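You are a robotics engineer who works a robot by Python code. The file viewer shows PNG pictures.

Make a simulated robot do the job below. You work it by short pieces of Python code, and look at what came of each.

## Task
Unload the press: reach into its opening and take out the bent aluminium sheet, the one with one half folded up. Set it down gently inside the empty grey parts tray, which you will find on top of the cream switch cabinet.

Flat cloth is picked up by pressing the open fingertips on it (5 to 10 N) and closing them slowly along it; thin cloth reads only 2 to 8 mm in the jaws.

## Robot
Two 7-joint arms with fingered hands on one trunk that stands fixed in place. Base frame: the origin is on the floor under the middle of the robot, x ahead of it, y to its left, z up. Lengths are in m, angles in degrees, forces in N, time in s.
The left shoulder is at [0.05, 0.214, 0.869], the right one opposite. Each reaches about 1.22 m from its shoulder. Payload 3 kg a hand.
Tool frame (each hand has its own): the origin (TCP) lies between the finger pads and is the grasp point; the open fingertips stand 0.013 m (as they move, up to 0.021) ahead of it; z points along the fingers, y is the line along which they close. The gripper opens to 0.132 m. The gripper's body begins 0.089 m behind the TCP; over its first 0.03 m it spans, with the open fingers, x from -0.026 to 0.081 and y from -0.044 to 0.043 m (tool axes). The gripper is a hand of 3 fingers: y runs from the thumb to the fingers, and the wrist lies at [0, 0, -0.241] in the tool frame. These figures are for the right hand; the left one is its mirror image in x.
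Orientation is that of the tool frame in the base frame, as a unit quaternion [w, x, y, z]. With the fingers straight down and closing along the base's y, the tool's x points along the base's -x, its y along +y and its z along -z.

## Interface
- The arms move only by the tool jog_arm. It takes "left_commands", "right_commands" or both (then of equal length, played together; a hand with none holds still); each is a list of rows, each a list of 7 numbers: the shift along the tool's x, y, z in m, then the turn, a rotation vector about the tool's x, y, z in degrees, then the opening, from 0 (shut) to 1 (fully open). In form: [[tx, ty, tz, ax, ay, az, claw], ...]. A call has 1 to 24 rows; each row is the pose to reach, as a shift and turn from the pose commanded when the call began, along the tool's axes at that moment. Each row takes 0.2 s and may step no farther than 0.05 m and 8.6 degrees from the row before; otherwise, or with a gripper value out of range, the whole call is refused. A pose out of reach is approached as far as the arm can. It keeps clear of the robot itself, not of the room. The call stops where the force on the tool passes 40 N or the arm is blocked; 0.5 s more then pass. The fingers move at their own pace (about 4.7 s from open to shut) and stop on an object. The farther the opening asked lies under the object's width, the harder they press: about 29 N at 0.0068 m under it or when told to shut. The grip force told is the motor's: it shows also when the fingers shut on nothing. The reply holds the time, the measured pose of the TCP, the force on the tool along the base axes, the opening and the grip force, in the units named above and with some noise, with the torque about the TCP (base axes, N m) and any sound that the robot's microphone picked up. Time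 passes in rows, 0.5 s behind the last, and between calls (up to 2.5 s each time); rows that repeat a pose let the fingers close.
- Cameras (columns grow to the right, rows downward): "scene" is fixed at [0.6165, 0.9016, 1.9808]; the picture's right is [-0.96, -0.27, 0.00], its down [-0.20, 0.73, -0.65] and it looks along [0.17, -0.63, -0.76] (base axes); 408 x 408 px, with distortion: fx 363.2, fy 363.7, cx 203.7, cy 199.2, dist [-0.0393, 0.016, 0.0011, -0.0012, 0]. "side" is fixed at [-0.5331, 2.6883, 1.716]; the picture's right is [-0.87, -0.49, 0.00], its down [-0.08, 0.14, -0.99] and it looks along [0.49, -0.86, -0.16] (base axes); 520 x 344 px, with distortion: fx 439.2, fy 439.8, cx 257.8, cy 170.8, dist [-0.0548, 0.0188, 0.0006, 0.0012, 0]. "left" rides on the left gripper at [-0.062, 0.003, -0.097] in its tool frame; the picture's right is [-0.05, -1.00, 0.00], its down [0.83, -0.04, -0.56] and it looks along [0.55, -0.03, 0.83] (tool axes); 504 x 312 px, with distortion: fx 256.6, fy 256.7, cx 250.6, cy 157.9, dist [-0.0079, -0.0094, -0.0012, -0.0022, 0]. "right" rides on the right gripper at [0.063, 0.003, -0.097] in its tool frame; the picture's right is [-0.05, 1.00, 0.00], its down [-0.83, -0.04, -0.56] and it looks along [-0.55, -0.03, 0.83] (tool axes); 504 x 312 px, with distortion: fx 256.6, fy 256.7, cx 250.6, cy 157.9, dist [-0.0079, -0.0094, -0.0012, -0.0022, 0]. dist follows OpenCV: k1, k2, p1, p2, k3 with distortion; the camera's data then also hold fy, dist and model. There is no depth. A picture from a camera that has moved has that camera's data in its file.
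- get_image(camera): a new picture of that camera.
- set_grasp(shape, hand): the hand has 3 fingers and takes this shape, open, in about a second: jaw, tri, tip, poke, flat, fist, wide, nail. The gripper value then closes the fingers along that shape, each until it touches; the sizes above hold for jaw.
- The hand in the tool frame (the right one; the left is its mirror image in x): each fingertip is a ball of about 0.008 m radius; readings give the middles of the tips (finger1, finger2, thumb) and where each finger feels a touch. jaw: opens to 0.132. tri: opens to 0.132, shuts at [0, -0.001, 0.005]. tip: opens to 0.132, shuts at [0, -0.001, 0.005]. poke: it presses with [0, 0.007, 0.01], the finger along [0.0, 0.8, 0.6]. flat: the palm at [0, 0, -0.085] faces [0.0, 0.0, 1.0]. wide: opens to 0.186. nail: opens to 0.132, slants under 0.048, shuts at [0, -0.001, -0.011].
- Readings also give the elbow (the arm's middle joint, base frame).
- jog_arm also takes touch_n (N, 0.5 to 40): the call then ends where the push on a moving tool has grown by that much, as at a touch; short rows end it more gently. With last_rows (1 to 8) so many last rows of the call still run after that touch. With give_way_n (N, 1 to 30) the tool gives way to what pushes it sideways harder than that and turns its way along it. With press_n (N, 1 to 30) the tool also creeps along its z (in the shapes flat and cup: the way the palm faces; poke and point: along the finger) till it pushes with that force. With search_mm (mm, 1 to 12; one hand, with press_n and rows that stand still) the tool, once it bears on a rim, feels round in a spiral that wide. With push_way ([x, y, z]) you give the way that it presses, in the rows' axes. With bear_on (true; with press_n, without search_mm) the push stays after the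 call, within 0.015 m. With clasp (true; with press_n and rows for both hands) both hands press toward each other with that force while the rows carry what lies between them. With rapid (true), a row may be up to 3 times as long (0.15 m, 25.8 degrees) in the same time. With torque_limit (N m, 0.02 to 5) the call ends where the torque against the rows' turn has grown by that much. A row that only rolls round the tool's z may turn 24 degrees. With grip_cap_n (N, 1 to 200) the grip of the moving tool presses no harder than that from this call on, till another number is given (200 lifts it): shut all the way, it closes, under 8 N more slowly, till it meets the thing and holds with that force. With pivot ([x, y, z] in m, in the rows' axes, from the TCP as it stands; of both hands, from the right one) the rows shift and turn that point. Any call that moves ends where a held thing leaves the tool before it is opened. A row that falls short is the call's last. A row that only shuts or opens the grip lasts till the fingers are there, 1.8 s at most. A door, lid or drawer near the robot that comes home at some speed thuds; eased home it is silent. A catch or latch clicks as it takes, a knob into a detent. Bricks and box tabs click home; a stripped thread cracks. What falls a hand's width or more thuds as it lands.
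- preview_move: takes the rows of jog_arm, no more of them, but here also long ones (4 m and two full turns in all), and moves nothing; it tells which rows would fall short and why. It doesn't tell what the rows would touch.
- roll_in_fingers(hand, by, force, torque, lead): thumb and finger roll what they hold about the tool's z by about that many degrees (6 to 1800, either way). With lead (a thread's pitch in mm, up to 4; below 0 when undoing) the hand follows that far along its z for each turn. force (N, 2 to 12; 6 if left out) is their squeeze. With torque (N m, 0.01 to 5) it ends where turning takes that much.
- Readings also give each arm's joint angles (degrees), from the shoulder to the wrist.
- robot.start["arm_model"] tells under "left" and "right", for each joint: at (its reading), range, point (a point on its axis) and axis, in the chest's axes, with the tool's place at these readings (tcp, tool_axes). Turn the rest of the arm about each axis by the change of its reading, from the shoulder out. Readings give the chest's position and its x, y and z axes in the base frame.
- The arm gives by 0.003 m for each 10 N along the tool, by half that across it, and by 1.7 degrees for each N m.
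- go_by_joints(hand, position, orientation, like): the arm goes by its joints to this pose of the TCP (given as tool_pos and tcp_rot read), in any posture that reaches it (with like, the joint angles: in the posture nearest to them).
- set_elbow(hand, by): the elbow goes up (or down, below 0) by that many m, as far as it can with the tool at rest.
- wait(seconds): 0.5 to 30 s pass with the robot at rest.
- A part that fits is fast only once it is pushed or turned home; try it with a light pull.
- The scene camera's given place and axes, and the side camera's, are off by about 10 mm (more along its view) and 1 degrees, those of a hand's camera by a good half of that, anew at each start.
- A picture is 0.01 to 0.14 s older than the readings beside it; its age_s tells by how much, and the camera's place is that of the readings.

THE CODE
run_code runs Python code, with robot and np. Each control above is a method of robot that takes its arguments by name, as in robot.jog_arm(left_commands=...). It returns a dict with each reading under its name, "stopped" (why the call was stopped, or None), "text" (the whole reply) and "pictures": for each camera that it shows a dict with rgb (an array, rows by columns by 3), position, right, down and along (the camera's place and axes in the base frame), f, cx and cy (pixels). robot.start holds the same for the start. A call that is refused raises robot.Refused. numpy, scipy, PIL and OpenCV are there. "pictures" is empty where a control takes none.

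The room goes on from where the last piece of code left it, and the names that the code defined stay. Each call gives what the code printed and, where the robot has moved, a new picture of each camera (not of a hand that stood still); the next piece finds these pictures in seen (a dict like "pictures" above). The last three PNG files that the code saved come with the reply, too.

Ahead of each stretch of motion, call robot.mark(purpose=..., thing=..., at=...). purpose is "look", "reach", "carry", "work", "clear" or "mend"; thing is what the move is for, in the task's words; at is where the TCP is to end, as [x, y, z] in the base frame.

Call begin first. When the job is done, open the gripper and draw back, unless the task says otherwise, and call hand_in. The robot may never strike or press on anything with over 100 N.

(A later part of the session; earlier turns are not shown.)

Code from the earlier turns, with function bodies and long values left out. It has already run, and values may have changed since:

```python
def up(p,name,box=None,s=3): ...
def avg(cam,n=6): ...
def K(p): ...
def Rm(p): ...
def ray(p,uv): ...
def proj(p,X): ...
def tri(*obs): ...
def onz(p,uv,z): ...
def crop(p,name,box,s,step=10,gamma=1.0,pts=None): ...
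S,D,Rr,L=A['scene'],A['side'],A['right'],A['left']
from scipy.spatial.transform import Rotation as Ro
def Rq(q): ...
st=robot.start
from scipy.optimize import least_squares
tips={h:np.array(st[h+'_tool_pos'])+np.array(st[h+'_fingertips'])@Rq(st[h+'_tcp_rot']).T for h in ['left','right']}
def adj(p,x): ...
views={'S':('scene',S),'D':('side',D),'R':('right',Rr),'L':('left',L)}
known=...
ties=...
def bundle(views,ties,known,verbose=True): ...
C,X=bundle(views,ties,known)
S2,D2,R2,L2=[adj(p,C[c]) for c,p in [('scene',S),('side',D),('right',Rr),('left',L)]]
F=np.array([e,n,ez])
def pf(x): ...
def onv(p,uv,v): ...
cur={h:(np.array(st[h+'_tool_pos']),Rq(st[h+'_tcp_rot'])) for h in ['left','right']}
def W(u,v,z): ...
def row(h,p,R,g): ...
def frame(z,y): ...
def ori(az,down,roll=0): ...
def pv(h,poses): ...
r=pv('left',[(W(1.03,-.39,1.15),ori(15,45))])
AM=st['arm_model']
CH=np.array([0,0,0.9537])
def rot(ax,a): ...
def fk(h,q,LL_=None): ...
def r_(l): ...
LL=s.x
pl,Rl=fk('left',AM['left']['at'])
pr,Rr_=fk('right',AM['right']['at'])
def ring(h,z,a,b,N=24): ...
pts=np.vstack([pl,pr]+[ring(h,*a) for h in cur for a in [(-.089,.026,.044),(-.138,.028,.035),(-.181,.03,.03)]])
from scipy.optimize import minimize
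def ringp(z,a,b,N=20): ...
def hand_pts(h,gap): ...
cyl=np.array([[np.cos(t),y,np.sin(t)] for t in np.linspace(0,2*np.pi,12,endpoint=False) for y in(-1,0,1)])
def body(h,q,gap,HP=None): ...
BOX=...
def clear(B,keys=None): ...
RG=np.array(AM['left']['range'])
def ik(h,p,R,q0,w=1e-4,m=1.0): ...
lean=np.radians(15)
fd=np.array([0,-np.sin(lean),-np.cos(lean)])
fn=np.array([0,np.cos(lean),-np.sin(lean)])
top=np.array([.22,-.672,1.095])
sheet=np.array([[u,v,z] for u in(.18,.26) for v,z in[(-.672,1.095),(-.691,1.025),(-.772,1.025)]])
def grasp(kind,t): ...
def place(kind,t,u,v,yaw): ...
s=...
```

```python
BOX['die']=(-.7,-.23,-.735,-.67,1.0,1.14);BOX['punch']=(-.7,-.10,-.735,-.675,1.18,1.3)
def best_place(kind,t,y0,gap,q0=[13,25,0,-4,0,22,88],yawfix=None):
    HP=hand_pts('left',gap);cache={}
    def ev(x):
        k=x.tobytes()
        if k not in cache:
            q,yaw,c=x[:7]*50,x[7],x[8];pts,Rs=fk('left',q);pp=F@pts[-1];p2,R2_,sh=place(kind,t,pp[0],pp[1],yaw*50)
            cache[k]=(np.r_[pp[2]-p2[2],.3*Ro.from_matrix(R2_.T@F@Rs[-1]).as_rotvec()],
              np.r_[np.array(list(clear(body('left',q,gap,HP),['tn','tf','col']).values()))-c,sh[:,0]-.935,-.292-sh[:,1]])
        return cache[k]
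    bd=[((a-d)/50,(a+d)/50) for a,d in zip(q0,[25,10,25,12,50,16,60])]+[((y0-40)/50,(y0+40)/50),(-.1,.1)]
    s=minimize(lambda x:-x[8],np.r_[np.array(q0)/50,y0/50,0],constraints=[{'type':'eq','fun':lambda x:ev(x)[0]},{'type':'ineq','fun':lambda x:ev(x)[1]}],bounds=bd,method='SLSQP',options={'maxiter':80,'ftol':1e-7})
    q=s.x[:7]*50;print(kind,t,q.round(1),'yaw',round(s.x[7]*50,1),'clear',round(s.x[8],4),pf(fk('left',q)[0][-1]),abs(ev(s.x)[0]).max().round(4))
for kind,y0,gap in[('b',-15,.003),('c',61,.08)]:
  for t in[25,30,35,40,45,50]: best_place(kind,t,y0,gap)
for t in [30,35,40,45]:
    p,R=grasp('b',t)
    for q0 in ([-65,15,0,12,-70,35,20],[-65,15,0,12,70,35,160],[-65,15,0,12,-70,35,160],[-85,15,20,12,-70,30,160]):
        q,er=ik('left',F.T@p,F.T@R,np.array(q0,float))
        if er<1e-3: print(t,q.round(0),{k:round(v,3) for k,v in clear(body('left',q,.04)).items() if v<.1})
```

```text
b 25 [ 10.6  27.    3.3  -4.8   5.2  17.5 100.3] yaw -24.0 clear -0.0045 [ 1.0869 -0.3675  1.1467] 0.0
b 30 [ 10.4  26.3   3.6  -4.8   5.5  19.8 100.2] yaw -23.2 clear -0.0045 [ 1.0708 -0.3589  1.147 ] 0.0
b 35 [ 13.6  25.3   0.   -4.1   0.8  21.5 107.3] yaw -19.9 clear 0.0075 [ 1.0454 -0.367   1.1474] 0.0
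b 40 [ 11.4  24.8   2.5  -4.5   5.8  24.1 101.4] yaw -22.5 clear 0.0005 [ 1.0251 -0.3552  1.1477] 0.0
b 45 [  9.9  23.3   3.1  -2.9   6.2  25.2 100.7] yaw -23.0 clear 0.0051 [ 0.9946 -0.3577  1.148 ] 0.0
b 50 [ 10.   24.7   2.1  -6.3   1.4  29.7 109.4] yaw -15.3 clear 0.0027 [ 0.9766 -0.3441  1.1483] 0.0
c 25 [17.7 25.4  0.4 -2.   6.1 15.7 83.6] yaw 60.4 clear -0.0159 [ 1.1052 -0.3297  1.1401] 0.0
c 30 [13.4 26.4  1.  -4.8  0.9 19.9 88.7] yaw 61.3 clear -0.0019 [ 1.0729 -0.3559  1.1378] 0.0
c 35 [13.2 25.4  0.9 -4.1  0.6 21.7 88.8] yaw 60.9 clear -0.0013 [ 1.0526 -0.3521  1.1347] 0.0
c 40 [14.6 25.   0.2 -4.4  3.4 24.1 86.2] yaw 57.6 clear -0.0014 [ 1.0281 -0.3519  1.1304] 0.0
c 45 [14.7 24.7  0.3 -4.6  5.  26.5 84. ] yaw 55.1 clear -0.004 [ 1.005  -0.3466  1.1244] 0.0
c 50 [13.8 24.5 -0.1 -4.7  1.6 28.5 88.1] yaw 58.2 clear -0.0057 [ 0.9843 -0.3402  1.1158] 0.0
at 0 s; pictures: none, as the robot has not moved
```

```python
from scipy.spatial import cKDTree
def dense_hand(gap):
    zs=np.arange(-.085,-.24,-.002)
    a=np.interp(-zs,[.085,.119,.138,.172,.176,.24],[.025,.026,.028,.028,.037,.037]);b=np.interp(-zs,[.085,.105,.138,.172,.176,.24],[.044,.044,.029,.028,.037,.04])
    P_=[ringp(z,aa,bb,90)[:,:3] for z,aa,bb in zip(zs,a,b)]
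    return np.vstack(P_),zs,a,b
DH,zs,ha,hb=dense_hand(0)
def hand_sdf(Q,gap,bump=True):
    z=Q[:,2];a=np.interp(-z,-zs,ha);b=np.interp(-z,-zs,hb)
    k0=np.hypot(Q[:,0]/a,Q[:,1]/b);k1=np.hypot(Q[:,0]/a**2,Q[:,1]/b**2);d=k0*(k0-1)/k1
    dz=np.maximum(z+.085,0);d1=np.where(dz>0,np.hypot(np.maximum(d,0),dz),d)
    r=np.hypot(Q[:,0],Q[:,1])-.037;dz=z+.175;d2=np.hypot(np.maximum(r,0),np.maximum(dz,0))+np.minimum(np.maximum(r,dz),0)
    dd=abs(Q-[.03,0,-.127])-[.010,.012,.014];d3=np.linalg.norm(np.maximum(dd,0),axis=1)+np.minimum(dd.max(1),0)
    HP=hand_pts('left',gap)[-24:];d4=(np.linalg.norm(Q[:,None]-HP[None,:,:3],axis=2)-HP[:,3]).min(1)
    return np.array([d1.min(),d2.min(),d3.min(),d4.min()])
zr=1.188
RIMn=np.array([[.913,v,zr] for v in np.arange(-.45,-.272,.002)]+[[.90,v,zr] for v in np.arange(-.45,-.265,.002)])
RIMf=np.array([[u,-.273,zr] for u in np.arange(.912,1.1,.002)]+[[u,-.26,zr] for u in np.arange(.905,1.1,.002)])
def rimclear(p,R,gap): return np.r_[hand_sdf((RIMn-p)@R,gap),hand_sdf((RIMf-p)@R,gap)]
def best_place(kind,t,y0,gap,q0=[13,25,0,-4,0,22,88],dy=40):
    cache={}
    def ev(x):
        k=x.tobytes()
        if k not in cache:
            q,yaw,c=x[:7]*50,x[7],x[8];pts,Rs=fk('left',q);pp=F@pts[-1];p2,R2_,sh=place(kind,t,pp[0],pp[1],yaw*50)
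            cache[k]=(np.r_[pp[2]-p2[2],.3*Ro.from_matrix(R2_.T@F@Rs[-1]).as_rotvec()],
              np.r_[rimclear(p2,R2_,gap)-c,sh[:,0]-.935,-.292-sh[:,1]])
        return cache[k]
    bd=[((a-d)/50,(a+d)/50) for a,d in zip(q0,[35,10,35,12,80,16,80])]+[((y0-dy)/50,(y0+dy)/50),(-.1,.1)]
    s=minimize(lambda x:-x[8]*5,np.r_[np.array(q0)/50,y0/50,0],constraints=[{'type':'eq','fun':lambda x:ev(x)[0]},{'type':'ineq','fun':lambda x:ev(x)[1]}],bounds=bd,method='SLSQP',options={'maxiter':80,'ftol':1e-7})
    q=s.x[:7]*50;print(kind,t,q.round(0),'yaw',round(s.x[7]*50,1),'clear',((ev(s.x)[1][:8]+s.x[8])*1000).round(0),pf(fk('left',q)[0][-1]),abs(ev(s.x)[0]).max().round(4))
np.set_printoptions(suppress=True,linewidth=200)
for kind,y0,gap in[('b',-20,.003),('c',60,.08)]:
  for t in[30,40,50]:
    for dy in [-30,0,30]: best_place(kind,t,y0+dy,gap,dy=5)
rng=np.random.default_rng(0)
for t in [35,45]:
    p,R=grasp('b',t);res=[]
    for i in range(25):
        q0=np.array([-65,15,0,12,0,30,0])+rng.uniform(-1,1,7)*[30,10,25,10,120,8,160]
        q,er=ik('left',F.T@p,F.T@R,q0);res.append((er,q))
    for er,q in sorted(res,key=lambda a:a[0])[:5]: print(t,round(er,4),q.round(0),{k:round(v,3) for k,v in clear(body('left',q,.04)).items() if v<.1})
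```

```text
b 30 [18. 26.  1. -4. 29. 21. 77.] yaw -45.0 clear [17. 14.  9. 34.  9. 11. 12. 32.] [ 1.0231 -0.398   1.147 ] 0.0
b 30 [ 15.  26.   0.  -4.   3.  19. 104.] yaw -22.9 clear [14. 12. 21. 65. 12. 12. 24. 20.] [ 1.0657 -0.3714  1.147 ] 0.0
b 30 [  9.  26.  -1.  -4. -32.  22. 140.] yaw 5.0 clear [ 6. 16.  5. 52.  5. 32. 41.  6.] [ 1.0586 -0.3267  1.147 ] 0.0
b 40 [24. 25.  1. -4. 30. 27. 75.] yaw -45.0 clear [29. 87. 51. 36.  4. 83. 33.  1.] [ 1.0107 -0.3046  1.1448] 0.0029
b 40 [ 14.  25.   0.  -4.   1.  24. 109.] yaw -17.8 clear [21. 41.  7. 40.  7. 43. 22.  9.] [ 1.0267 -0.3559  1.1477] 0.0
b 40 [  9.  25.  -1.  -4. -22.  25. 134.] yaw 5.0 clear [ 9. 54.  2. 19.  3. 62. 37.  4.] [ 1.0212 -0.3261  1.1477] 0.0
b 50 [21. 24.  1. -4. 19. 28. 79.] yaw -45.0 clear [36. 99. 53. 42. 13. 95. 37. -4.] [ 1.0037 -0.3065  1.1412] 0.0439
b 50 [ 13.  24.   0.  -5.   2.  28. 110.] yaw -15.6 clear [ 5. 76. 22.  7.  7. 78. 35.  5.] [ 0.9771 -0.3457  1.1483] 0.0
b 50 [  3.  20.   4.   2. -19.  24. 133.] yaw 5.7 clear [ 5. 95. 36. -3.  8. 98. 46. -3.] [ 0.9685 -0.3064  1.1483] 0.0
c 30 [22. 24. -2. -2. 31. 20. 58.] yaw 35.0 clear [ 7.  7. 12. 20.  8.  7. 15. 40.] [ 1.0119 -0.4062  1.1378] 0.0
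c 30 [14. 26. -0. -4. -2. 19. 92.] yaw 62.9 clear [ 8.  7. 29. 65.  7.  7. 16. 17.] [ 1.0705 -0.3607  1.1378] 0.0
c 30 [  9.  26.  -1.  -4. -30.  22. 121.] yaw 85.0 clear [ 1. 12.  9. 56.  8. 28. 36.  6.] [ 1.0577 -0.3325  1.1378] 0.0
c 40 [18. 25.  1. -4. 24. 26. 63.] yaw 35.0 clear [-6. 32. -5.  0.  5. 31. -6. 14.] [ 0.9879 -0.3752  1.1304] 0.0
c 40 [14. 25. -0. -4. -3. 24. 93.] yaw 63.7 clear [12. 28. -2. 34. -2. 30.  3.  4.] [ 1.0321 -0.3449  1.1304] 0.0
c 40 [  5.  24.   1.  -3. -25.  25. 118.] yaw 85.0 clear [-7. 51. -7. 17. 10. 62. 39.  7.] [ 1.0102 -0.333   1.1304] 0.0
c 50 [19. 25.  1. -5. 20. 30. 63.] yaw 35.0 clear [-18.  62.  10.  -5. -37.  60.  -0.  -4.] [ 0.97   -0.3269  1.1087] 0.0071
c 50 [15. 24.  0. -5.  4. 29. 84.] yaw 55.0 clear [-12.  49.  -8.  -1. -12.  49.  -3.   0.] [ 0.9858 -0.3358  1.1158] 0.0
c 50 [  6.  24.  -1.  -5. -23.  31. 121.] yaw 88.5 clear [-25.  83.  32.  -5.  16.  93.  63.  12.] [ 0.9553 -0.3325  1.1158] 0.0
35 0.0109 [-64.  27.  -3.  -4. 119. -37.   4.] {'bed': 0.022, 'rail': 0.057, 'ram': 0.036, 'punch': 0.06}
35 0.0124 [ -62.   25.   -4.   -1.  -58.   37. -171.] {'bed': 0.021, 'rail': 0.056, 'ram': 0.037, 'punch': 0.062}
35 0.0124 [ -62.   25.   -4.   -1.  -58.   37. -171.] {'bed': 0.021, 'rail': 0.056, 'ram': 0.037, 'punch': 0.062}
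35 0.0124 [ -62.   25.   -4.   -1.  -58.   37. -171.] {'bed': 0.021, 'rail': 0.056, 'ram': 0.037, 'punch': 0.062}
35 0.0124 [ -62.   25.   -4.   -1.  -58.   37. -171.] {'bed': 0.021, 'rail': 0.056, 'ram': 0.037, 'punch': 0.062}
45 0.0062 [-61.  26.  -3.  -4. 129. -38.   2.] {'bed': 0.024, 'rail': 0.059, 'ram': 0.02, 'punch': 0.083}
45 0.0062 [-61.  26.  -3.  -4. 129. -38.   2.] {'bed': 0.024, 'rail': 0.059, 'ram': 0.02, 'punch': 0.083}
45 0.0093 [ -57.   24.   -5.   -1.  -47.   36. -171.] {'bed': 0.022, 'rail': 0.057, 'ram': 0.02, 'punch': 0.086}
45 0.0093 [ -57.   24.   -5.   -1.  -47.   36. -171.] {'bed': 0.022, 'rail': 0.057, 'ram': 0.02, 'punch': 0.086}
45 0.0093 [ -57.   24.   -5.   -1.  -47.   36. -171.] {'bed': 0.022, 'rail': 0.057, 'ram': 0.02, 'punch': 0.086}
at 0 s; pictures: none, as the robot has not moved
```

```python
def tool_ray(p,h,uv,x):
    o,d=ray(p,uv);p0,R0=cur[h];o=R0.T@(o-p0);d=R0.T@d;return (o+d*(x-o[0])/d[0]).round(4)
for uv,x in[((48,202),.011),((70,143),.011),((93,138),0),((488,148),.023),((453,99),.023),((424,100),.012),((409,145),-.012)]: print(uv,tool_ray(R2,'right',uv,x),tool_ray(Rr,'right',uv,x))
print(proj(R2,tips['right']),proj(L2,tips['left']))
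crop(L2,'a.png',(0,60,504,312),3,step=20,gamma=.6,pts=tips['left'])
for t in[31,33,35]: best_place('c',t,62,.08,dy=15)
for t in [31,33]:
  for u in [1.04,1.05,1.06,1.07]:
    p,R,sh=place('c',t,u,-.357+(1.06-u)*.55,62);r=pv('left',[(F.T@p+[0,0,.1]-.05*(F.T@R)[:,2],F.T@R),(F.T@p,F.T@R)]);print(t,u,r['text'].split('\n')[0])
p,R=grasp('c',32);q,er=ik('left',F.T@p,F.T@R,np.array([-44,15,0,15,0,10,88.]));print(p,q.round(1),er,clear(body('left',q,.11)))
for j2 in [8,12,16,20,24,28]:
    q,er=ik('left',F.T@p,F.T@R,np.array([-44,j2,0,40-j2*1.5,0,-20+j2,88.]));print(q.round(1),er,min(clear(body('left',q,.11),['ram','col']).values()))
```

```text
(48, 202) [ 0.011  -0.0556 -0.0458] [ 0.011  -0.0613 -0.0396]
(70, 143) [ 0.011  -0.0688 -0.0139] [ 0.011  -0.0766 -0.0025]
(93, 138) [ 0.    -0.077  0.01 ] [ 0.     -0.0836  0.0221]
(488, 148) [ 0.023   0.0529 -0.0464] [ 0.023   0.0677 -0.0377]
(453, 99) [ 0.023   0.0634 -0.0177] [ 0.023   0.0811 -0.0021]
(424, 100) [0.012  0.0721 0.0086] [0.012  0.0881 0.0246]
(409, 145) [-0.012   0.0739  0.0113] [-0.012   0.0857  0.0211]
[[434.95670592 103.55025833]
 [415.20113431 151.92606333]
 [ 90.86513358 143.10574195]] [[ 83.31530995 125.20489833]
 [101.38539648 170.02576727]
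 [411.89653746 162.96373072]]
c 31 [ 13.  26.  -1.  -4. -12.  20. 103.] yaw 70.6 clear [10.  9. 19. 61.  9. 14. 24. 16.] [ 1.0657 -0.3535  1.1373] 0.0
c 33 [12. 26.  1. -4. -2. 21. 92.] yaw 62.5 clear [14. 13. 14. 51. 13. 15. 19. 20.] [ 1.0543 -0.3657  1.1361] 0.0
c 35 [14. 25.  0. -4.  4. 22. 86.] yaw 57.2 clear [15. 17. 10. 43. 10. 17. 10. 17.] [ 1.0441 -0.3665  1.1347] 0.0
31 1.04 every row is in reach
31 1.05 every row is in reach
31 1.06 left hand would fall short: row 1 (row 1: the arm can't take that pose from this posture; short by 0.018 m and 2.0 degrees; another posture of the arm reaches the last pose)
31 1.07 left hand would fall short: row 1, 2 (row 1: the arm can't take that pose from this posture; short by 0.044 m and 5.0 degrees; no clear posture reaches the last pose from here; it does with the tool turned by [8.0, -9.0, 9.0] degrees about the base axes)
33 1.04 every row is in reach
33 1.05 left hand would fall short: row 1 (row 1: the arm can't take that pose from this posture; short by 0.017 m and 2.0 degrees; another posture of the arm reaches the last pose)
33 1.06 left hand would fall short: row 1, 2 (row 1: the arm can't take that pose from this posture; short by 0.04 m and 4.0 degrees; another posture of the arm reaches the last pose)
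33 1.07 left hand would fall short: row 1, 2 (row 1: the arm can't take that pose from this posture; short by 0.066 m and 7.0 degrees; no clear posture reaches the last pose from here; it does with the tool turned by [8.0, -9.0, 9.0] degrees about the base axes)
[ 0.22       -0.68079831  1.06972268] [-46.4   9.4   3.8  23.5  -2.9  -0.1  85.1] 8.143083415528915e-08 {'bed': 0.020806774885319408, 'rail': 0.05580677488531933, 'ram': 0.09882559281299212, 'hood': 0.3304717424566953, 'col': 0.14750000079566944, 'col2': 0.48750000079566946, 'die': 0.37749999913711, 'punch': 0.268850133305677, 'cab': 0.5955012384830043, 'tn': 0.6234961232861341, 'tf': 0.6264337628513272, 'tb': 0.6234961232861341, 'tl': 0.9643957937946249}
[-46.4   9.4   3.8  23.5  -3.   -0.1  85.1] 7.293435623019874e-08 0.09882569401526939
[-46.4   9.4   3.8  23.5  -3.   -0.1  85.1] 3.4893614339542114e-08 0.09882566374272812
[-46.4   9.4   3.8  23.5  -2.9  -0.1  85.1] 3.5377686005509255e-08 0.09882563370349218
[-46.4   9.4   3.8  23.5  -2.9  -0.1  85.1] 7.351357242416492e-08 0.09882560369440375
[-46.4   9.4   3.8  23.5  -2.9  -0.1  85.1] 1.1714717863403912e-07 0.09882557370353988
[-46.4   9.4   3.8  23.5  -2.9  -0.1  85.1] 1.615465127764398e-07 0.09882554334806018
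at 0 s; pictures: scene, side, a.png
```

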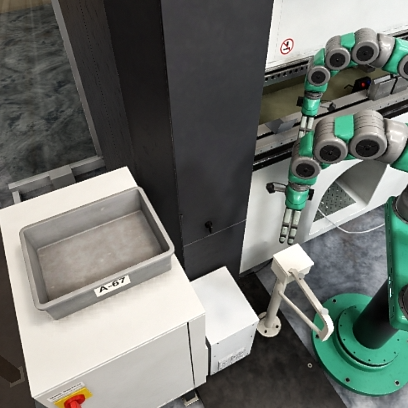

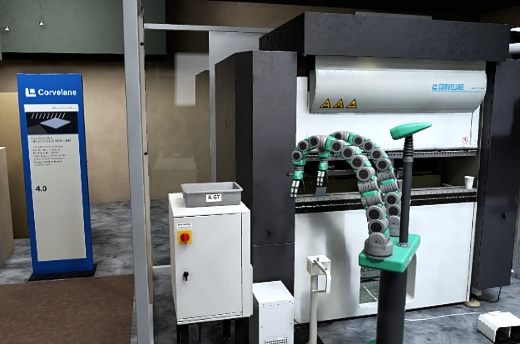

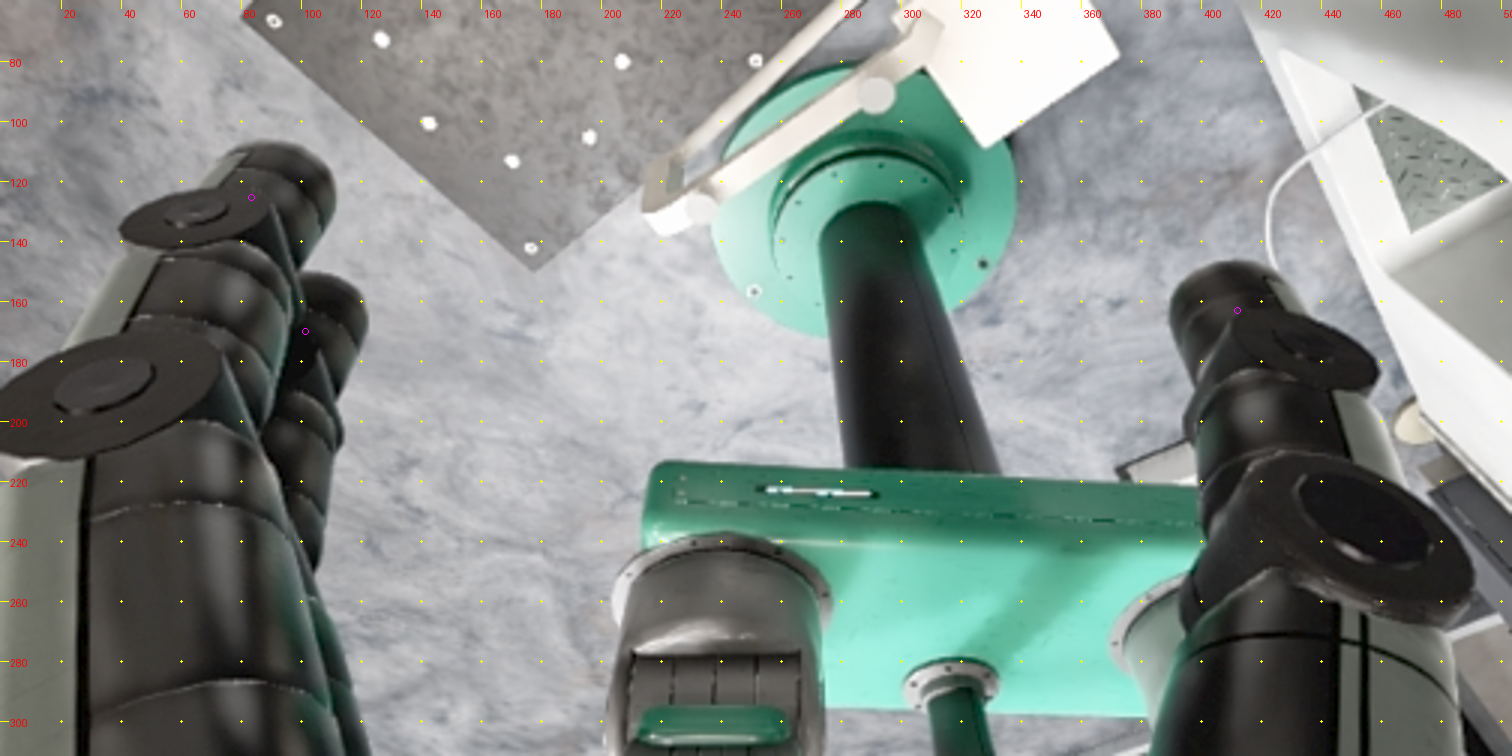

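```python
from scipy.spatial.transform import Slerp
def ease(N):
    s=np.arange(1,N+1)/N;return s*s*(3-2*s)
def bez(P_,s):
    P_=np.array(P_,float)
    while len(P_)>1: P_=P_[:-1]*(1-s)+P_[1:]*s
    return P_[0]
def slerp(R0,R1,s): return R0@Ro.from_rotvec(s*Ro.from_matrix(R0.T@R1).as_rotvec()).as_matrix()
def sim(h,poses,q,gap,show=3,keys=None):
    qs=[]
    for i,(p,R) in enumerate(poses):
        q,er=ik(h,p,R,np.array(q,float));qs.append(q);c=clear(body(h,q,gap),keys);k=min(c,key=c.get)
        if i%show==0 or i==len(poses)-1: print(i,pf(p).round(3),q.round(0),round(er,4),k,round(c[k],3))
    return qs
def steps(rows):
    r=np.vstack([np.zeros(7),rows]);return np.linalg.norm(np.diff(r[:,:3],axis=0),axis=1).max().round(3),np.linalg.norm(np.diff(r[:,3:6],axis=0),axis=1).max().round(1)
pR0,RR0=cur['right'];pR1=W(-.03,-.52,1.159)
RP=[(pR0+(pR1-pR0)*s,RR0) for s in ease(12)]
qr=sim('right',RP,st['right_joint angles'],.132)
print(pv('right',RP)['text'])
pg,Rg=grasp('c',34);pg=F.T@pg;Rg=F.T@Rg
pL0,RL0=cur['left'];pre=pg-.085*Rg[:,2]
LP=[(bez([pL0,W(.24,-.42,1.2),pre],s),slerp(RL0,Rg,s)) for s in ease(22)]
ql=sim('left',LP,st['left_joint angles'],.132)
Br=body('right',qr[-1],.132)
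print([round(float((np.linalg.norm(B[:,None,:3]-Br[None,:,:3],axis=2)-B[:,None,3]-Br[None,:,3]).min()),3) for B in [body('left',q,.132) for q in ql]])
print(steps([row('right',p,R,1) for p,R in RP]),steps([row('left',p,R,1) for p,R in LP]))
```

```text
0 [ 0.257 -0.536  1.159] [ -5.   6.   3.  16.  -6.  33. -88.] 0.0 ram 0.082
3 [ 0.187 -0.532  1.159] [ -2.   3.   5.  19. -10.  32. -91.] 0.0 ram 0.086
6 [ 0.08  -0.526  1.159] [  5.  -1.   9.  22. -18.  32. -96.] 0.0 ram 0.092
9 [-0.008 -0.521  1.159] [  14.   -3.   12.   23.  -23.   32. -102.] 0.0 ram 0.098
11 [-0.03  -0.52   1.159] [  16.   -4.   12.   24.  -24.   32. -105.] 0.0 punch 0.097
every row is in reach
right fingertips at the last pose, as now bent (base frame): [[0.322, -0.327, 1.155], [0.346, -0.327, 1.155], [0.334, -0.476, 1.156]]
0 [ 0.552 -0.227  1.159] [ 4.  6. -3. 16.  5. 33. 88.] 0.0 col 0.257
3 [ 0.503 -0.258  1.165] [ 0.  4. -4. 17.  9. 31. 89.] 0.0 col 0.228
6 [ 0.422 -0.318  1.171] [-7.  2. -6. 20. 17. 27. 88.] 0.0 col 0.184
9 [ 0.338 -0.392  1.171] [-16.   0. -10.  22.  27.  22.  86.] 0.0 col 0.148
12 [ 0.274 -0.471  1.161] [-24.   1. -12.  24.  37.  16.  79.] 0.0 col 0.114
15 [ 0.237 -0.541  1.142] [-32.   3. -10.  25.  42.  10.  67.] 0.0 col 0.118
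18 [ 0.223 -0.592  1.124] [-39.   5.  -4.  26.  43.   4.  53.] 0.0 bed 0.09
21 [ 0.22  -0.611  1.116] [-42.   6.  -0.  26.  41.   2.  47.] 0.0 bed 0.073
[0.299, 0.298, 0.297, 0.296, 0.294, 0.293, 0.288, 0.282, 0.262, 0.23, 0.201, 0.176, 0.158, 0.145, 0.137, 0.134, 0.133, 0.136, 0.139, 0.142, 0.144, 0.144]
(np.float64(0.036), np.float64(0.0)) (np.float64(0.038), np.float64(4.9))
at 0 s; pictures: scene, side
```

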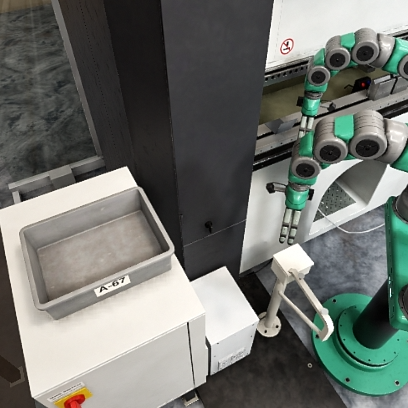

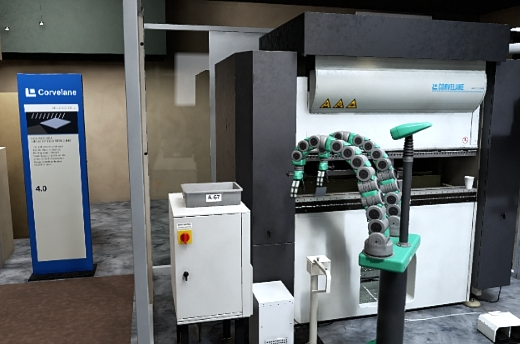

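```python
last={}
def go(h,poses,g,**kw):
    gs=g if hasattr(g,'__len__') else [g]*len(poses)
    rows=[[float(x) for x in row(h,p,R,gg)] for (p,R),gg in zip(poses,gs)]
    r=robot.jog_arm(**{h+'_commands':rows},**kw);last['r']=r
    meas=(np.array(r[h+'_tool_pos']),Rq(r[h+'_tcp_rot']))
    cur[h]=poses[-1] if not r['stopped'] else meas
    print(r['text']);print('pf',pf(meas[0]),'err',pf(meas[0]-poses[-1][0]),np.degrees(Ro.from_matrix(poses[-1][1].T@meas[1]).as_rotvec()).round(2))
    return r
pR1=W(-.015,-.52,1.159)
RP=[(pR0+(pR1-pR0)*s,RR0) for s in ease(11)]
robot.mark(purpose='clear',thing='right hand out of the way to the bent aluminium sheet',at=pR1.tolist())
r=go('right',RP,1)
```

```text
time: 2.7
left_tool_pos: [0.5595, 0.2151, 1.1585]
left_tcp_rot: [0.0, 0.0, 1.0, 0.0]
left_wrist_force: [-0.6, 0.6, 0.5]
left_moment: [0.04, -0.02, 0.02]
left_finger_gap: 0.1317
left_finger_force: 0.0
left_shape: jaw
left_fingertips: [[-0.0118, 0.074, 0.0046], [0.0124, 0.0729, 0.0051], [-0.0009, -0.0747, 0.0045]]
left_joint angles: [4.2, 5.9, -2.5, 15.4, 4.9, 33.6, 88.2]
left_elbow: [0.3103, 0.2063, 1.4646]
right_tool_pos: [0.3443, -0.3927, 1.1593]
right_tcp_rot: [0.001, 0.001, 1.0, 0.001]
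right_wrist_force: [-0.3, 0.6, -1.2]
right_moment: [-0.02, -0.02, 0.05]
right_finger_gap: 0.132
right_finger_force: 0.1
right_shape: jaw
right_fingertips: [[0.0119, 0.0745, 0.0047], [-0.0121, 0.0738, 0.0052], [0.0005, -0.0748, 0.0042]]
right_joint angles: [12.7, -3.4, 13.0, 23.2, -25.7, 32.6, -101.5]
right_elbow: [0.1005, -0.3404, 1.4809]
right joints allow a turn about the tool's z of: [330.0, -90.0]
chest position: [-0.0024, -0.0003, 0.9537]
chest axes: [[1.0, 0.0, 0.0], [0.0, 1.0, 0.0], [0.0, 0.0, 1.0]]
pf [-0.016  -0.522   1.1593] err [-0.001  -0.002   0.0003] [0. 0. 0.]
at 3 s; pictures: scene, right, side
```

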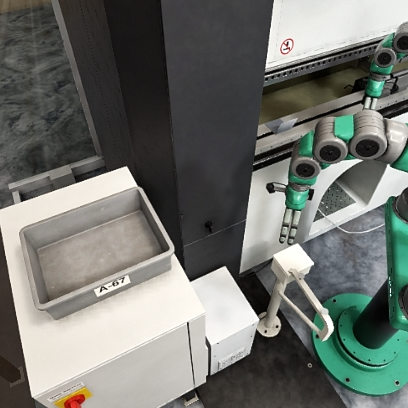

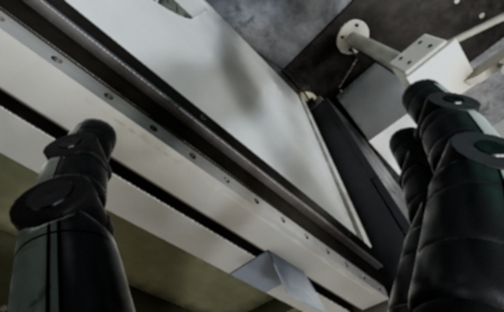

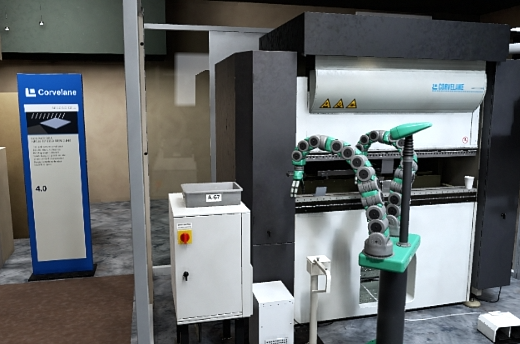

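```python
Rb=avg('right');Sb=avg('scene')
crop(adj(Rb,C['right']),'a.png',(215,220,400,312),8,gamma=.7,pts=sheet@F)
crop(adj(Sb,C['scene']),'b.png',(245,60,408,160),8,gamma=.8,pts=sheet@F)
print(pv('left',LP)['text'])
```

```text
every row is in reach
left fingertips at the last pose, as now bent (base frame): [[0.639, -0.256, 1.123], [0.63, -0.246, 1.104], [0.525, -0.352, 1.114]]
at 3 s; pictures: scene, side, a.png, b.png
```

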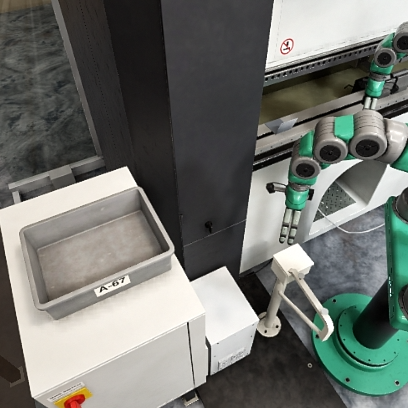

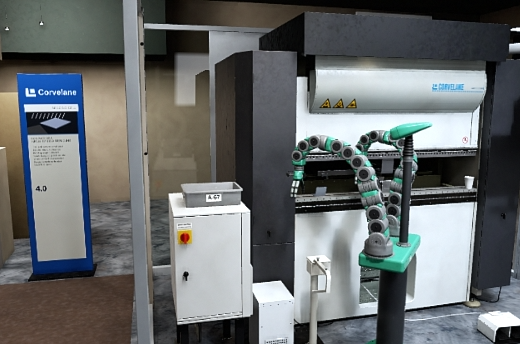

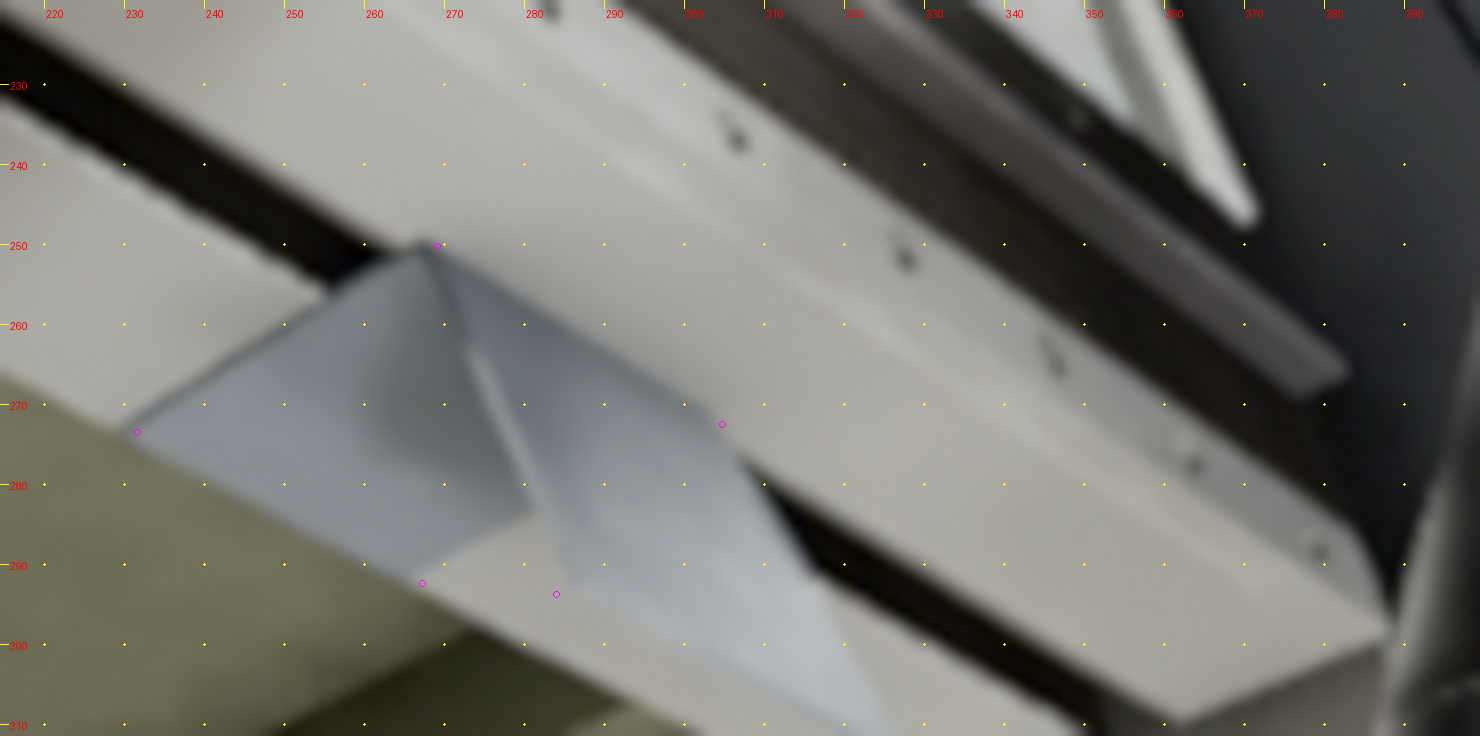

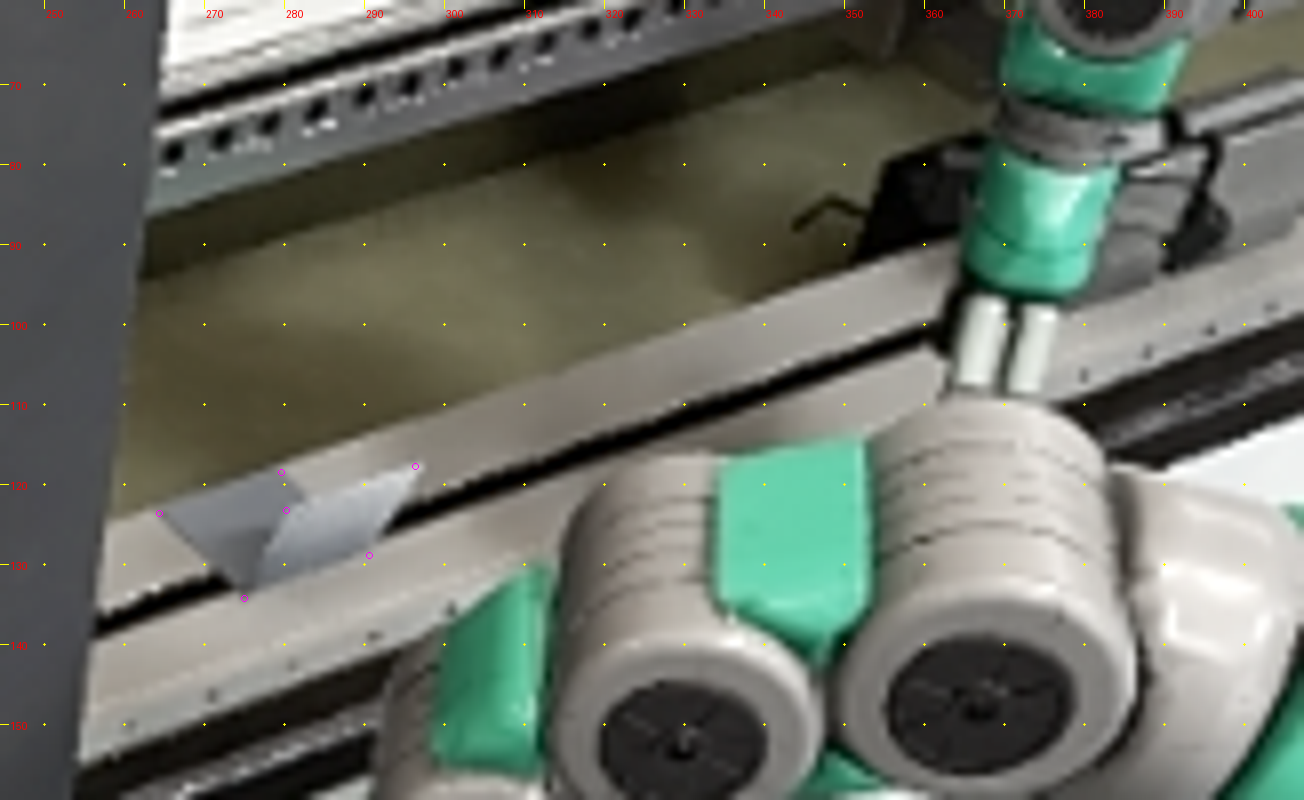

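```python
robot.mark(purpose='reach',thing='bent aluminium sheet',at=pre.tolist())
r=go('left',LP,list(1-.18*ease(22)))
```

```text
time: 7.6
left_tool_pos: [0.577, -0.2972, 1.1168]
left_tcp_rot: [0.43, 0.351, 0.81, -0.187]
left_wrist_force: [0.2, -0.1, 0.5]
left_moment: [0.01, 0.02, -0.04]
left_finger_gap: 0.1025
left_finger_force: 0.0
left_shape: jaw
left_fingertips: [[-0.0121, 0.0609, 0.005], [0.0121, 0.0622, 0.0057], [0.0001, -0.0625, 0.0039]]
left_joint angles: [-43.7, 5.5, 1.3, 25.7, 20.2, 1.8, 65.7]
left_elbow: [0.2628, 0.0268, 1.3989]
right_tool_pos: [0.3445, -0.3925, 1.1593]
right_tcp_rot: [0.001, 0.001, 1.0, 0.001]
right_wrist_force: [0.1, -0.4, 0.1]
right_moment: [0.01, -0.01, -0.02]
right_finger_gap: 0.132
right_finger_force: 0.0
right_shape: jaw
right_fingertips: [[0.0119, 0.0745, 0.0047], [-0.0121, 0.0738, 0.0052], [0.0005, -0.0748, 0.0042]]
right_joint angles: [12.6, -3.4, 13.0, 23.2, -25.7, 32.6, -101.5]
right_elbow: [0.1005, -0.3404, 1.4809]
left joints allow a turn about the tool's z of: [310.0, -150.0]
chest position: [-0.0024, -0.0003, 0.9537]
chest axes: [[1.0, 0.0, 0.0], [0.0, 1.0, 0.0], [0.0, 0.0, 1.0]]
pf [ 0.2193 -0.6109  1.1168] err [-0.0007  0.0004  0.0008] [-0.06  0.05 -0.11]
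at 8 s; pictures: scene, left, side
```

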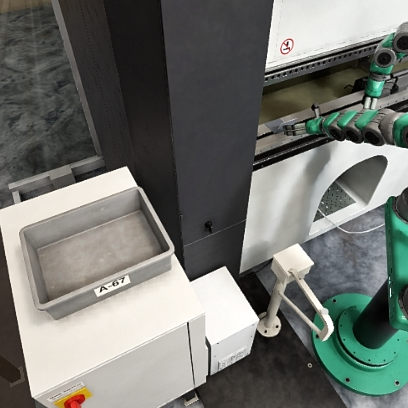

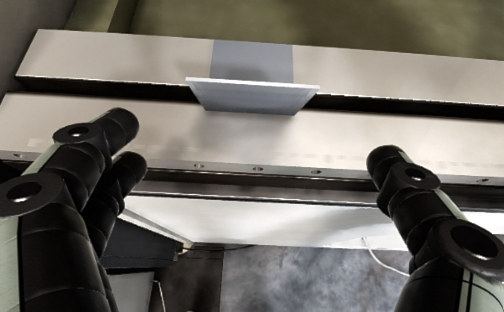

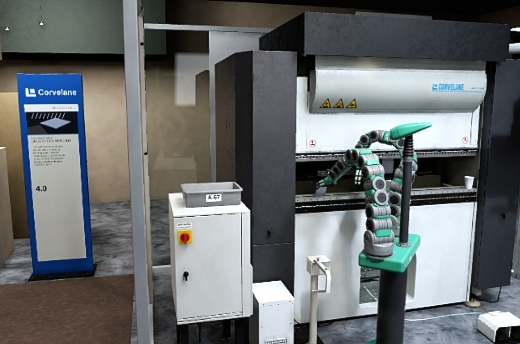

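```python
Lb=avg('left');Sc=avg('scene');rb=r
tipsb=np.array(r['left_tool_pos'])+np.array(r['left_fingertips'])@Rq(r['left_tcp_rot']).T
crop(adj(Lb,C['left']),'a.png',(170,25,340,130),8,pts=sheet@F)
crop(adj(Lb,C['left']),'b.png',(0,0,504,312),3,step=20,gamma=.6,pts=np.vstack([tipsb,[W(.4362,-.7752,1.025),W(.4358,-.7145,1.025),W(.4374,-.6964,1.025)]]))
crop(adj(Sc,C['scene']),'c.png',(255,95,355,155),12,gamma=.8,pts=tipsb)
```

```text
at 8 s; pictures: a.png, b.png, c.png
```

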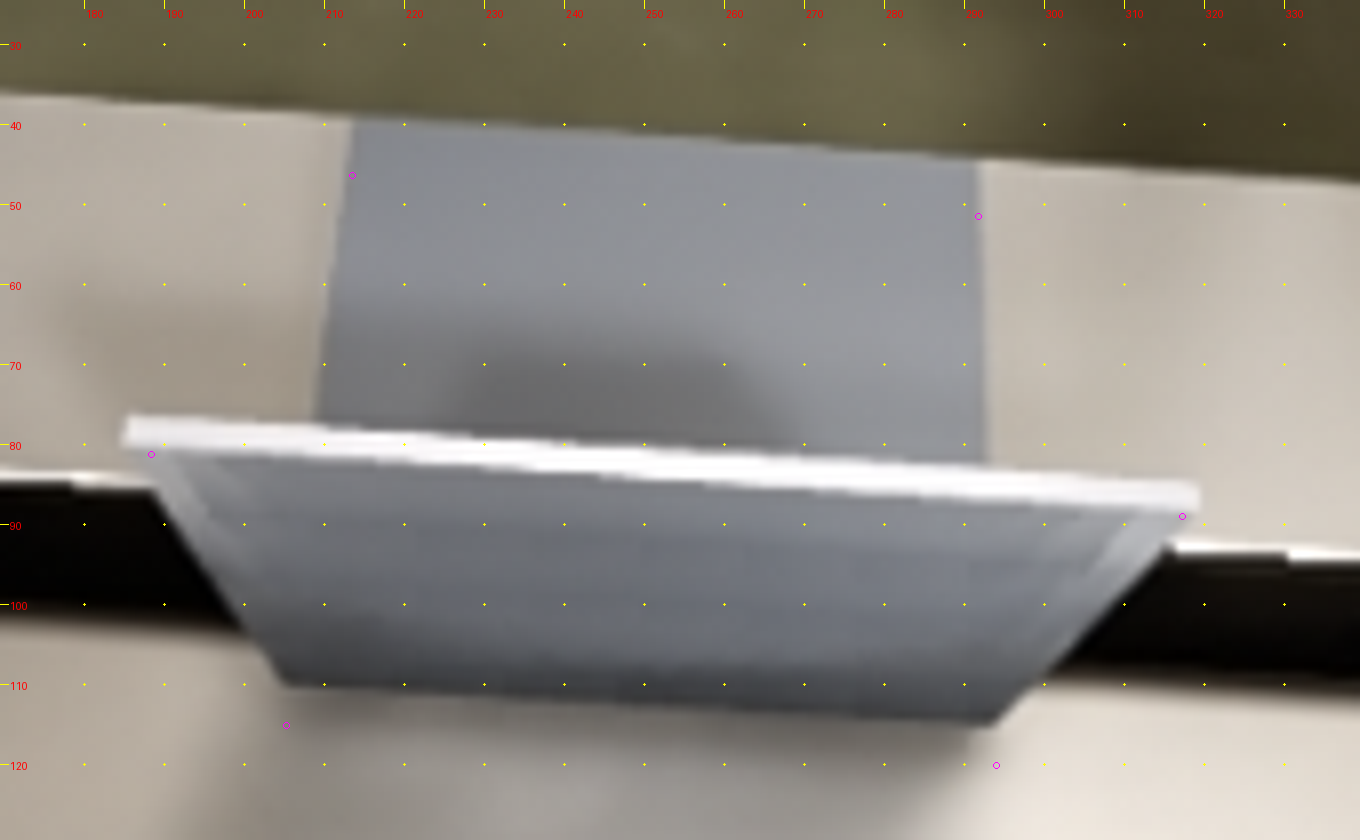

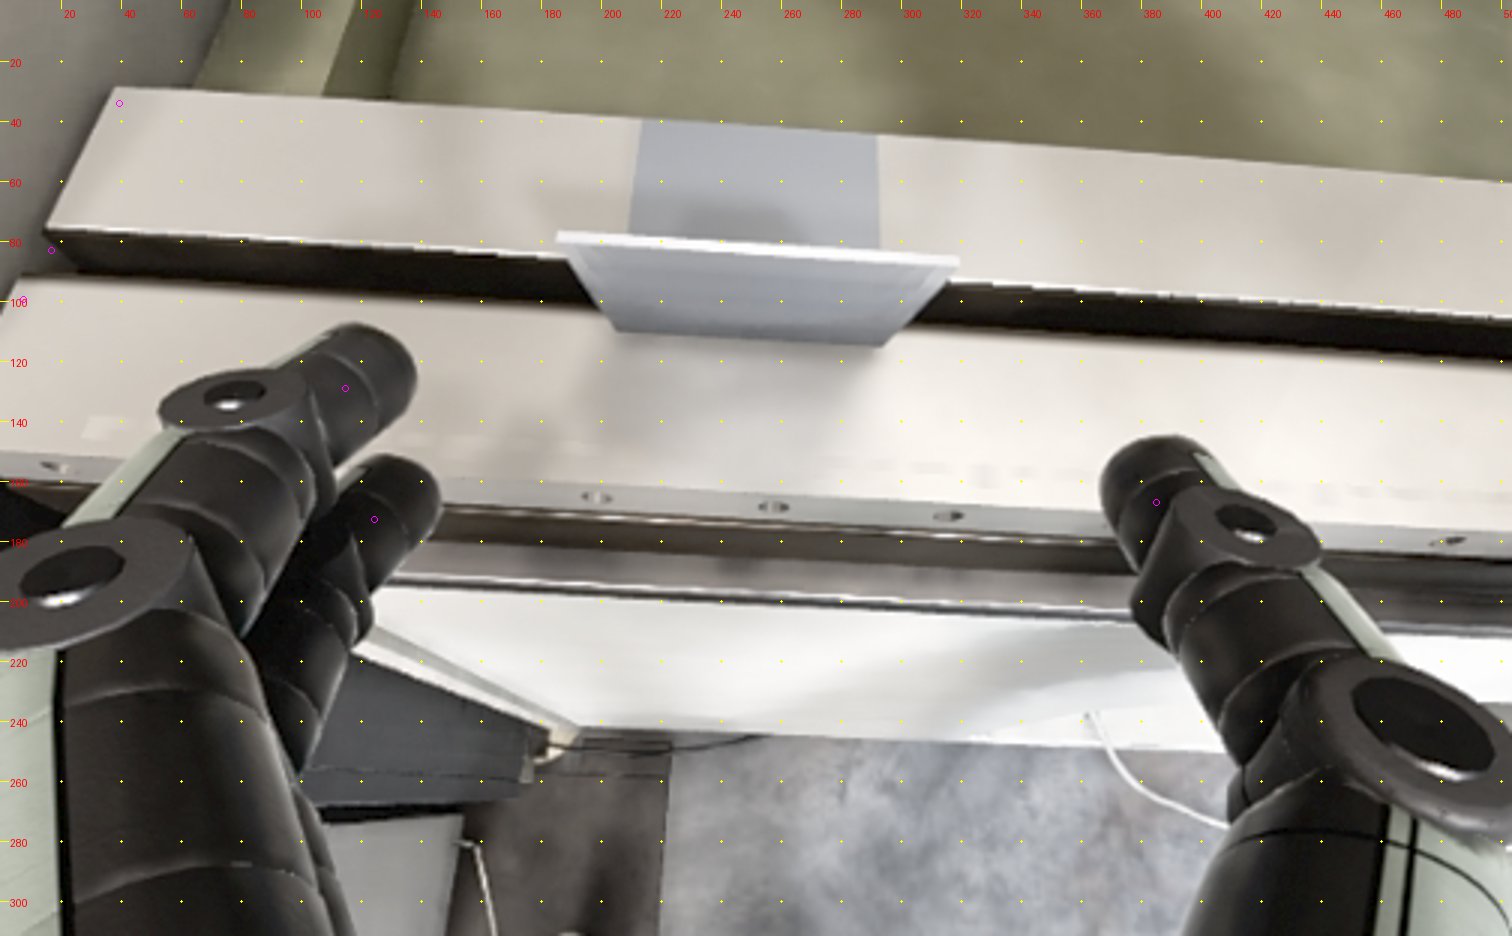

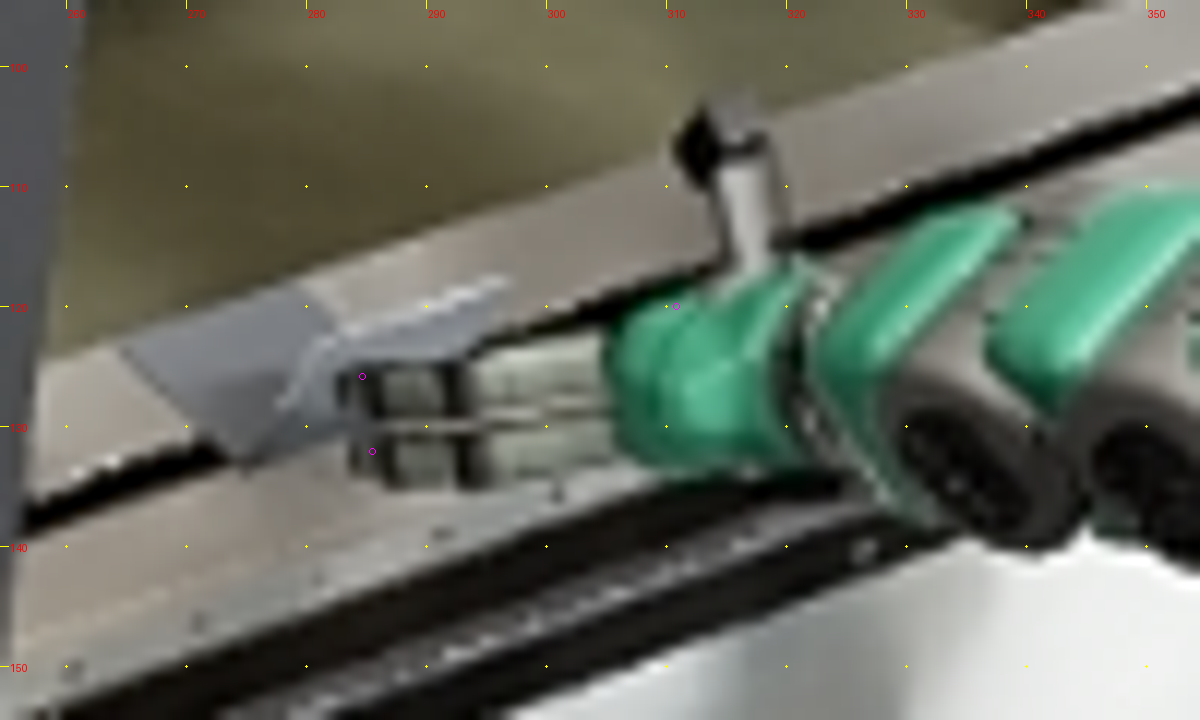

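```python
views.update({'Rb':('right',Rb),'Lb':('left',Lb)})
ties['topL'].update({'Lb':(184.7,80)});ties['topR'].update({'Lb':(319.3,88.3),'Rb':(286.5,293)})
ties['foldL'].update({'Lb':(205,110),'Rb':(303,271)});ties['foldR']={'Lb':(294,115),'Rb':(268,249.5)}
ties['backL'].update({'Lb':(213.5,39),'Rb':(265,291.3)});ties['backR']={'Lb':(291.7,44.3),'Rb':(229.5,273.5),'S':(279,117.8)}
ties['bedB']={'Lb':(37.5,28.3),'R':(226,264.5)};ties['slotB']={'Lb':(14.5,76),'R':(254,246)};ties['slotF']={'Lb':(6,92),'R':(264,240.5),'Rb':(362,309.7)};ties['bedF']={'R':(293.5,221),'Rb':(388.5,299)}
known+= [(tipsb[0],{'Lb':(118,124)}),(tipsb[1],{'Lb':(129,167)}),(tipsb[2],{'Lb':(385,161)})]
known=known[:5]
C1,X1=bundle(views,ties,known)
for k in X1: print(k,pf(X1[k]))
Lb2=adj(Lb,C1['left']);La2=adj(L,C1['left'])
def tray_(p,pose,uv,x):
    o,d=ray(p,uv);p0,R0=pose;o=R0.T@(o-p0);d=R0.T@d;return (o+d*(x-o[0])/d[0]).round(4)
poseb=(np.array(rb['left_tool_pos']),Rq(rb['left_tcp_rot']));posea=(pL0,RL0)
for uv,x in[((23.5,191),-.023),((77.5,131),-.022),((118,124),-.012),((129,167),.012),((473,238),-.011),((413,173),-.01),((385,161),0)]: print('b',uv,tray_(Lb2,poseb,uv,x))
for uv,x in[((34,189),-.023),((65,130),-.022),((90,123),-.012),((105,165),.012),((454,231),-.011),((434,174.5),-.01),((409,163),0)]: print('a',uv,tray_(La2,posea,uv,x))
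```

```text
rms 0.49752479662998506 2.085327196122891
scene [ -2.7  -5.4 -13.2] [-0.41  0.4  -0.05]
side [-1.9  1.9  9.1] [-0.09 -0.37  0.05]
right [-2.1  5.   2.1] [ 0.49  0.72 -0.12]
left [ 0.8 -4.2  0.3] [-0.25  0.04  0.51]
cabFL [ 1.3312 -0.116   1.0867]
cabFR [ 0.8888 -0.1156  1.0899]
trayFL [ 1.2416 -0.2727  1.0896]
trayFR [ 0.917  -0.2706  1.0957]
lab1 [ 1.1245 -0.2648  1.1688]
lab2 [ 1.0344 -0.2642  1.1688]
lab3 [ 1.0337 -0.2664  1.1236]
lab4 [ 1.1256 -0.2671  1.1219]
wbBR [ 0.5686 -0.5288  0.4589]
wbFR [ 0.5682 -0.2237  0.4595]
wbFL [ 0.8078 -0.2245  0.4584]
pBL [ 0.4386 -0.3668  0.6852]
pBR [ 0.3067 -0.3687  0.6822]
pFR [ 0.3084 -0.254   0.6863]
bolt [ 0.3209 -0.0292  0.006 ]
b1 [ 0.4335 -0.2826  0.0271]
b2 [ 0.3614 -0.2764  0.024 ]
topL [ 0.2585 -0.6703  1.0978]
topR [ 0.1772 -0.6685  1.0999]
foldL [ 0.2572 -0.6952  1.0262]
backL [ 0.2575 -0.7795  1.0265]
foldR [ 0.1772 -0.6945  1.0274]
backR [ 0.1773 -0.7792  1.0275]
bedB [ 0.4371 -0.7807  1.026 ]
slotB [ 0.4405 -0.7228  1.0222]
slotF [ 0.4422 -0.7047  1.0215]
bedF [ 0.4415 -0.6483  1.0222]
b (23.5, 191) [-0.023   0.0528 -0.0496]
b (77.5, 131) [-0.022   0.0581 -0.0178]
b (118, 124) [-0.012   0.0578  0.0081]
b (129, 167) [0.012  0.058  0.0086]
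b (473, 238) [-0.011  -0.0656 -0.0475]
b (413, 173) [-0.01   -0.0653 -0.0152]
b (385, 161) [ 0.     -0.0678  0.008 ]
a (34, 189) [-0.023   0.0492 -0.0506]
a (65, 130) [-0.022   0.0604 -0.0205]
a (90, 123) [-0.012   0.068   0.0045]
a (105, 165) [0.012  0.0689 0.0071]
a (454, 231) [-0.011  -0.0594 -0.0467]
a (434, 174.5) [-0.01   -0.0714 -0.0179]
a (409, 163) [ 0.     -0.0775  0.0049]
at 8 s; pictures: none, as the robot has not moved
```

```python
zb_=poseb[1][:,2]*.003
known2=known+[(tipsb[0]+zb_,{'Lb':(118,124)}),(tipsb[1]+zb_,{'Lb':(129,167)}),(tipsb[2]+zb_,{'Lb':(385,161)}),
 (tips['right'][0]+[0,0,-.003],{'R':(425,100)}),(tips['right'][2]+[0,0,-.003],{'R':(93,138)})]
C2,X2=bundle(views,ties,known2)
for k in ['topL','topR','foldL','foldR','backL','backR','bedB','slotB','slotF','cabFL','cabFR','trayFL','trayFR']: print(k,pf(X2[k]))
```

```text
rms 0.6292703813775626 2.275603196593181
scene [  0.4  -5.7 -13. ] [-0.38  0.59 -0.09]
side [0.3 2.1 9.3] [-0.1  -0.31 -0.07]
right [0.5 4.6 4. ] [0.78 0.77 0.1 ]
left [-3.7 -3.4  1.2] [-0.51 -0.14  0.28]
topL [ 0.2619 -0.6699  1.0976]
topR [ 0.1806 -0.668   1.0992]
foldL [ 0.2605 -0.695   1.0262]
foldR [ 0.1808 -0.6945  1.0269]
backL [ 0.2606 -0.7786  1.0272]
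backR [ 0.1807 -0.7786  1.0279]
bedB [ 0.4477 -0.7897  1.0184]
slotB [ 0.4501 -0.7286  1.0156]
slotF [ 0.4448 -0.705   1.0214]
cabFL [ 1.3315 -0.1152  1.088 ]
cabFR [ 0.8893 -0.1154  1.0904]
trayFL [ 1.2421 -0.272   1.0909]
trayFR [ 0.9177 -0.2703  1.0963]
at 8 s; pictures: none, as the robot has not moved
```

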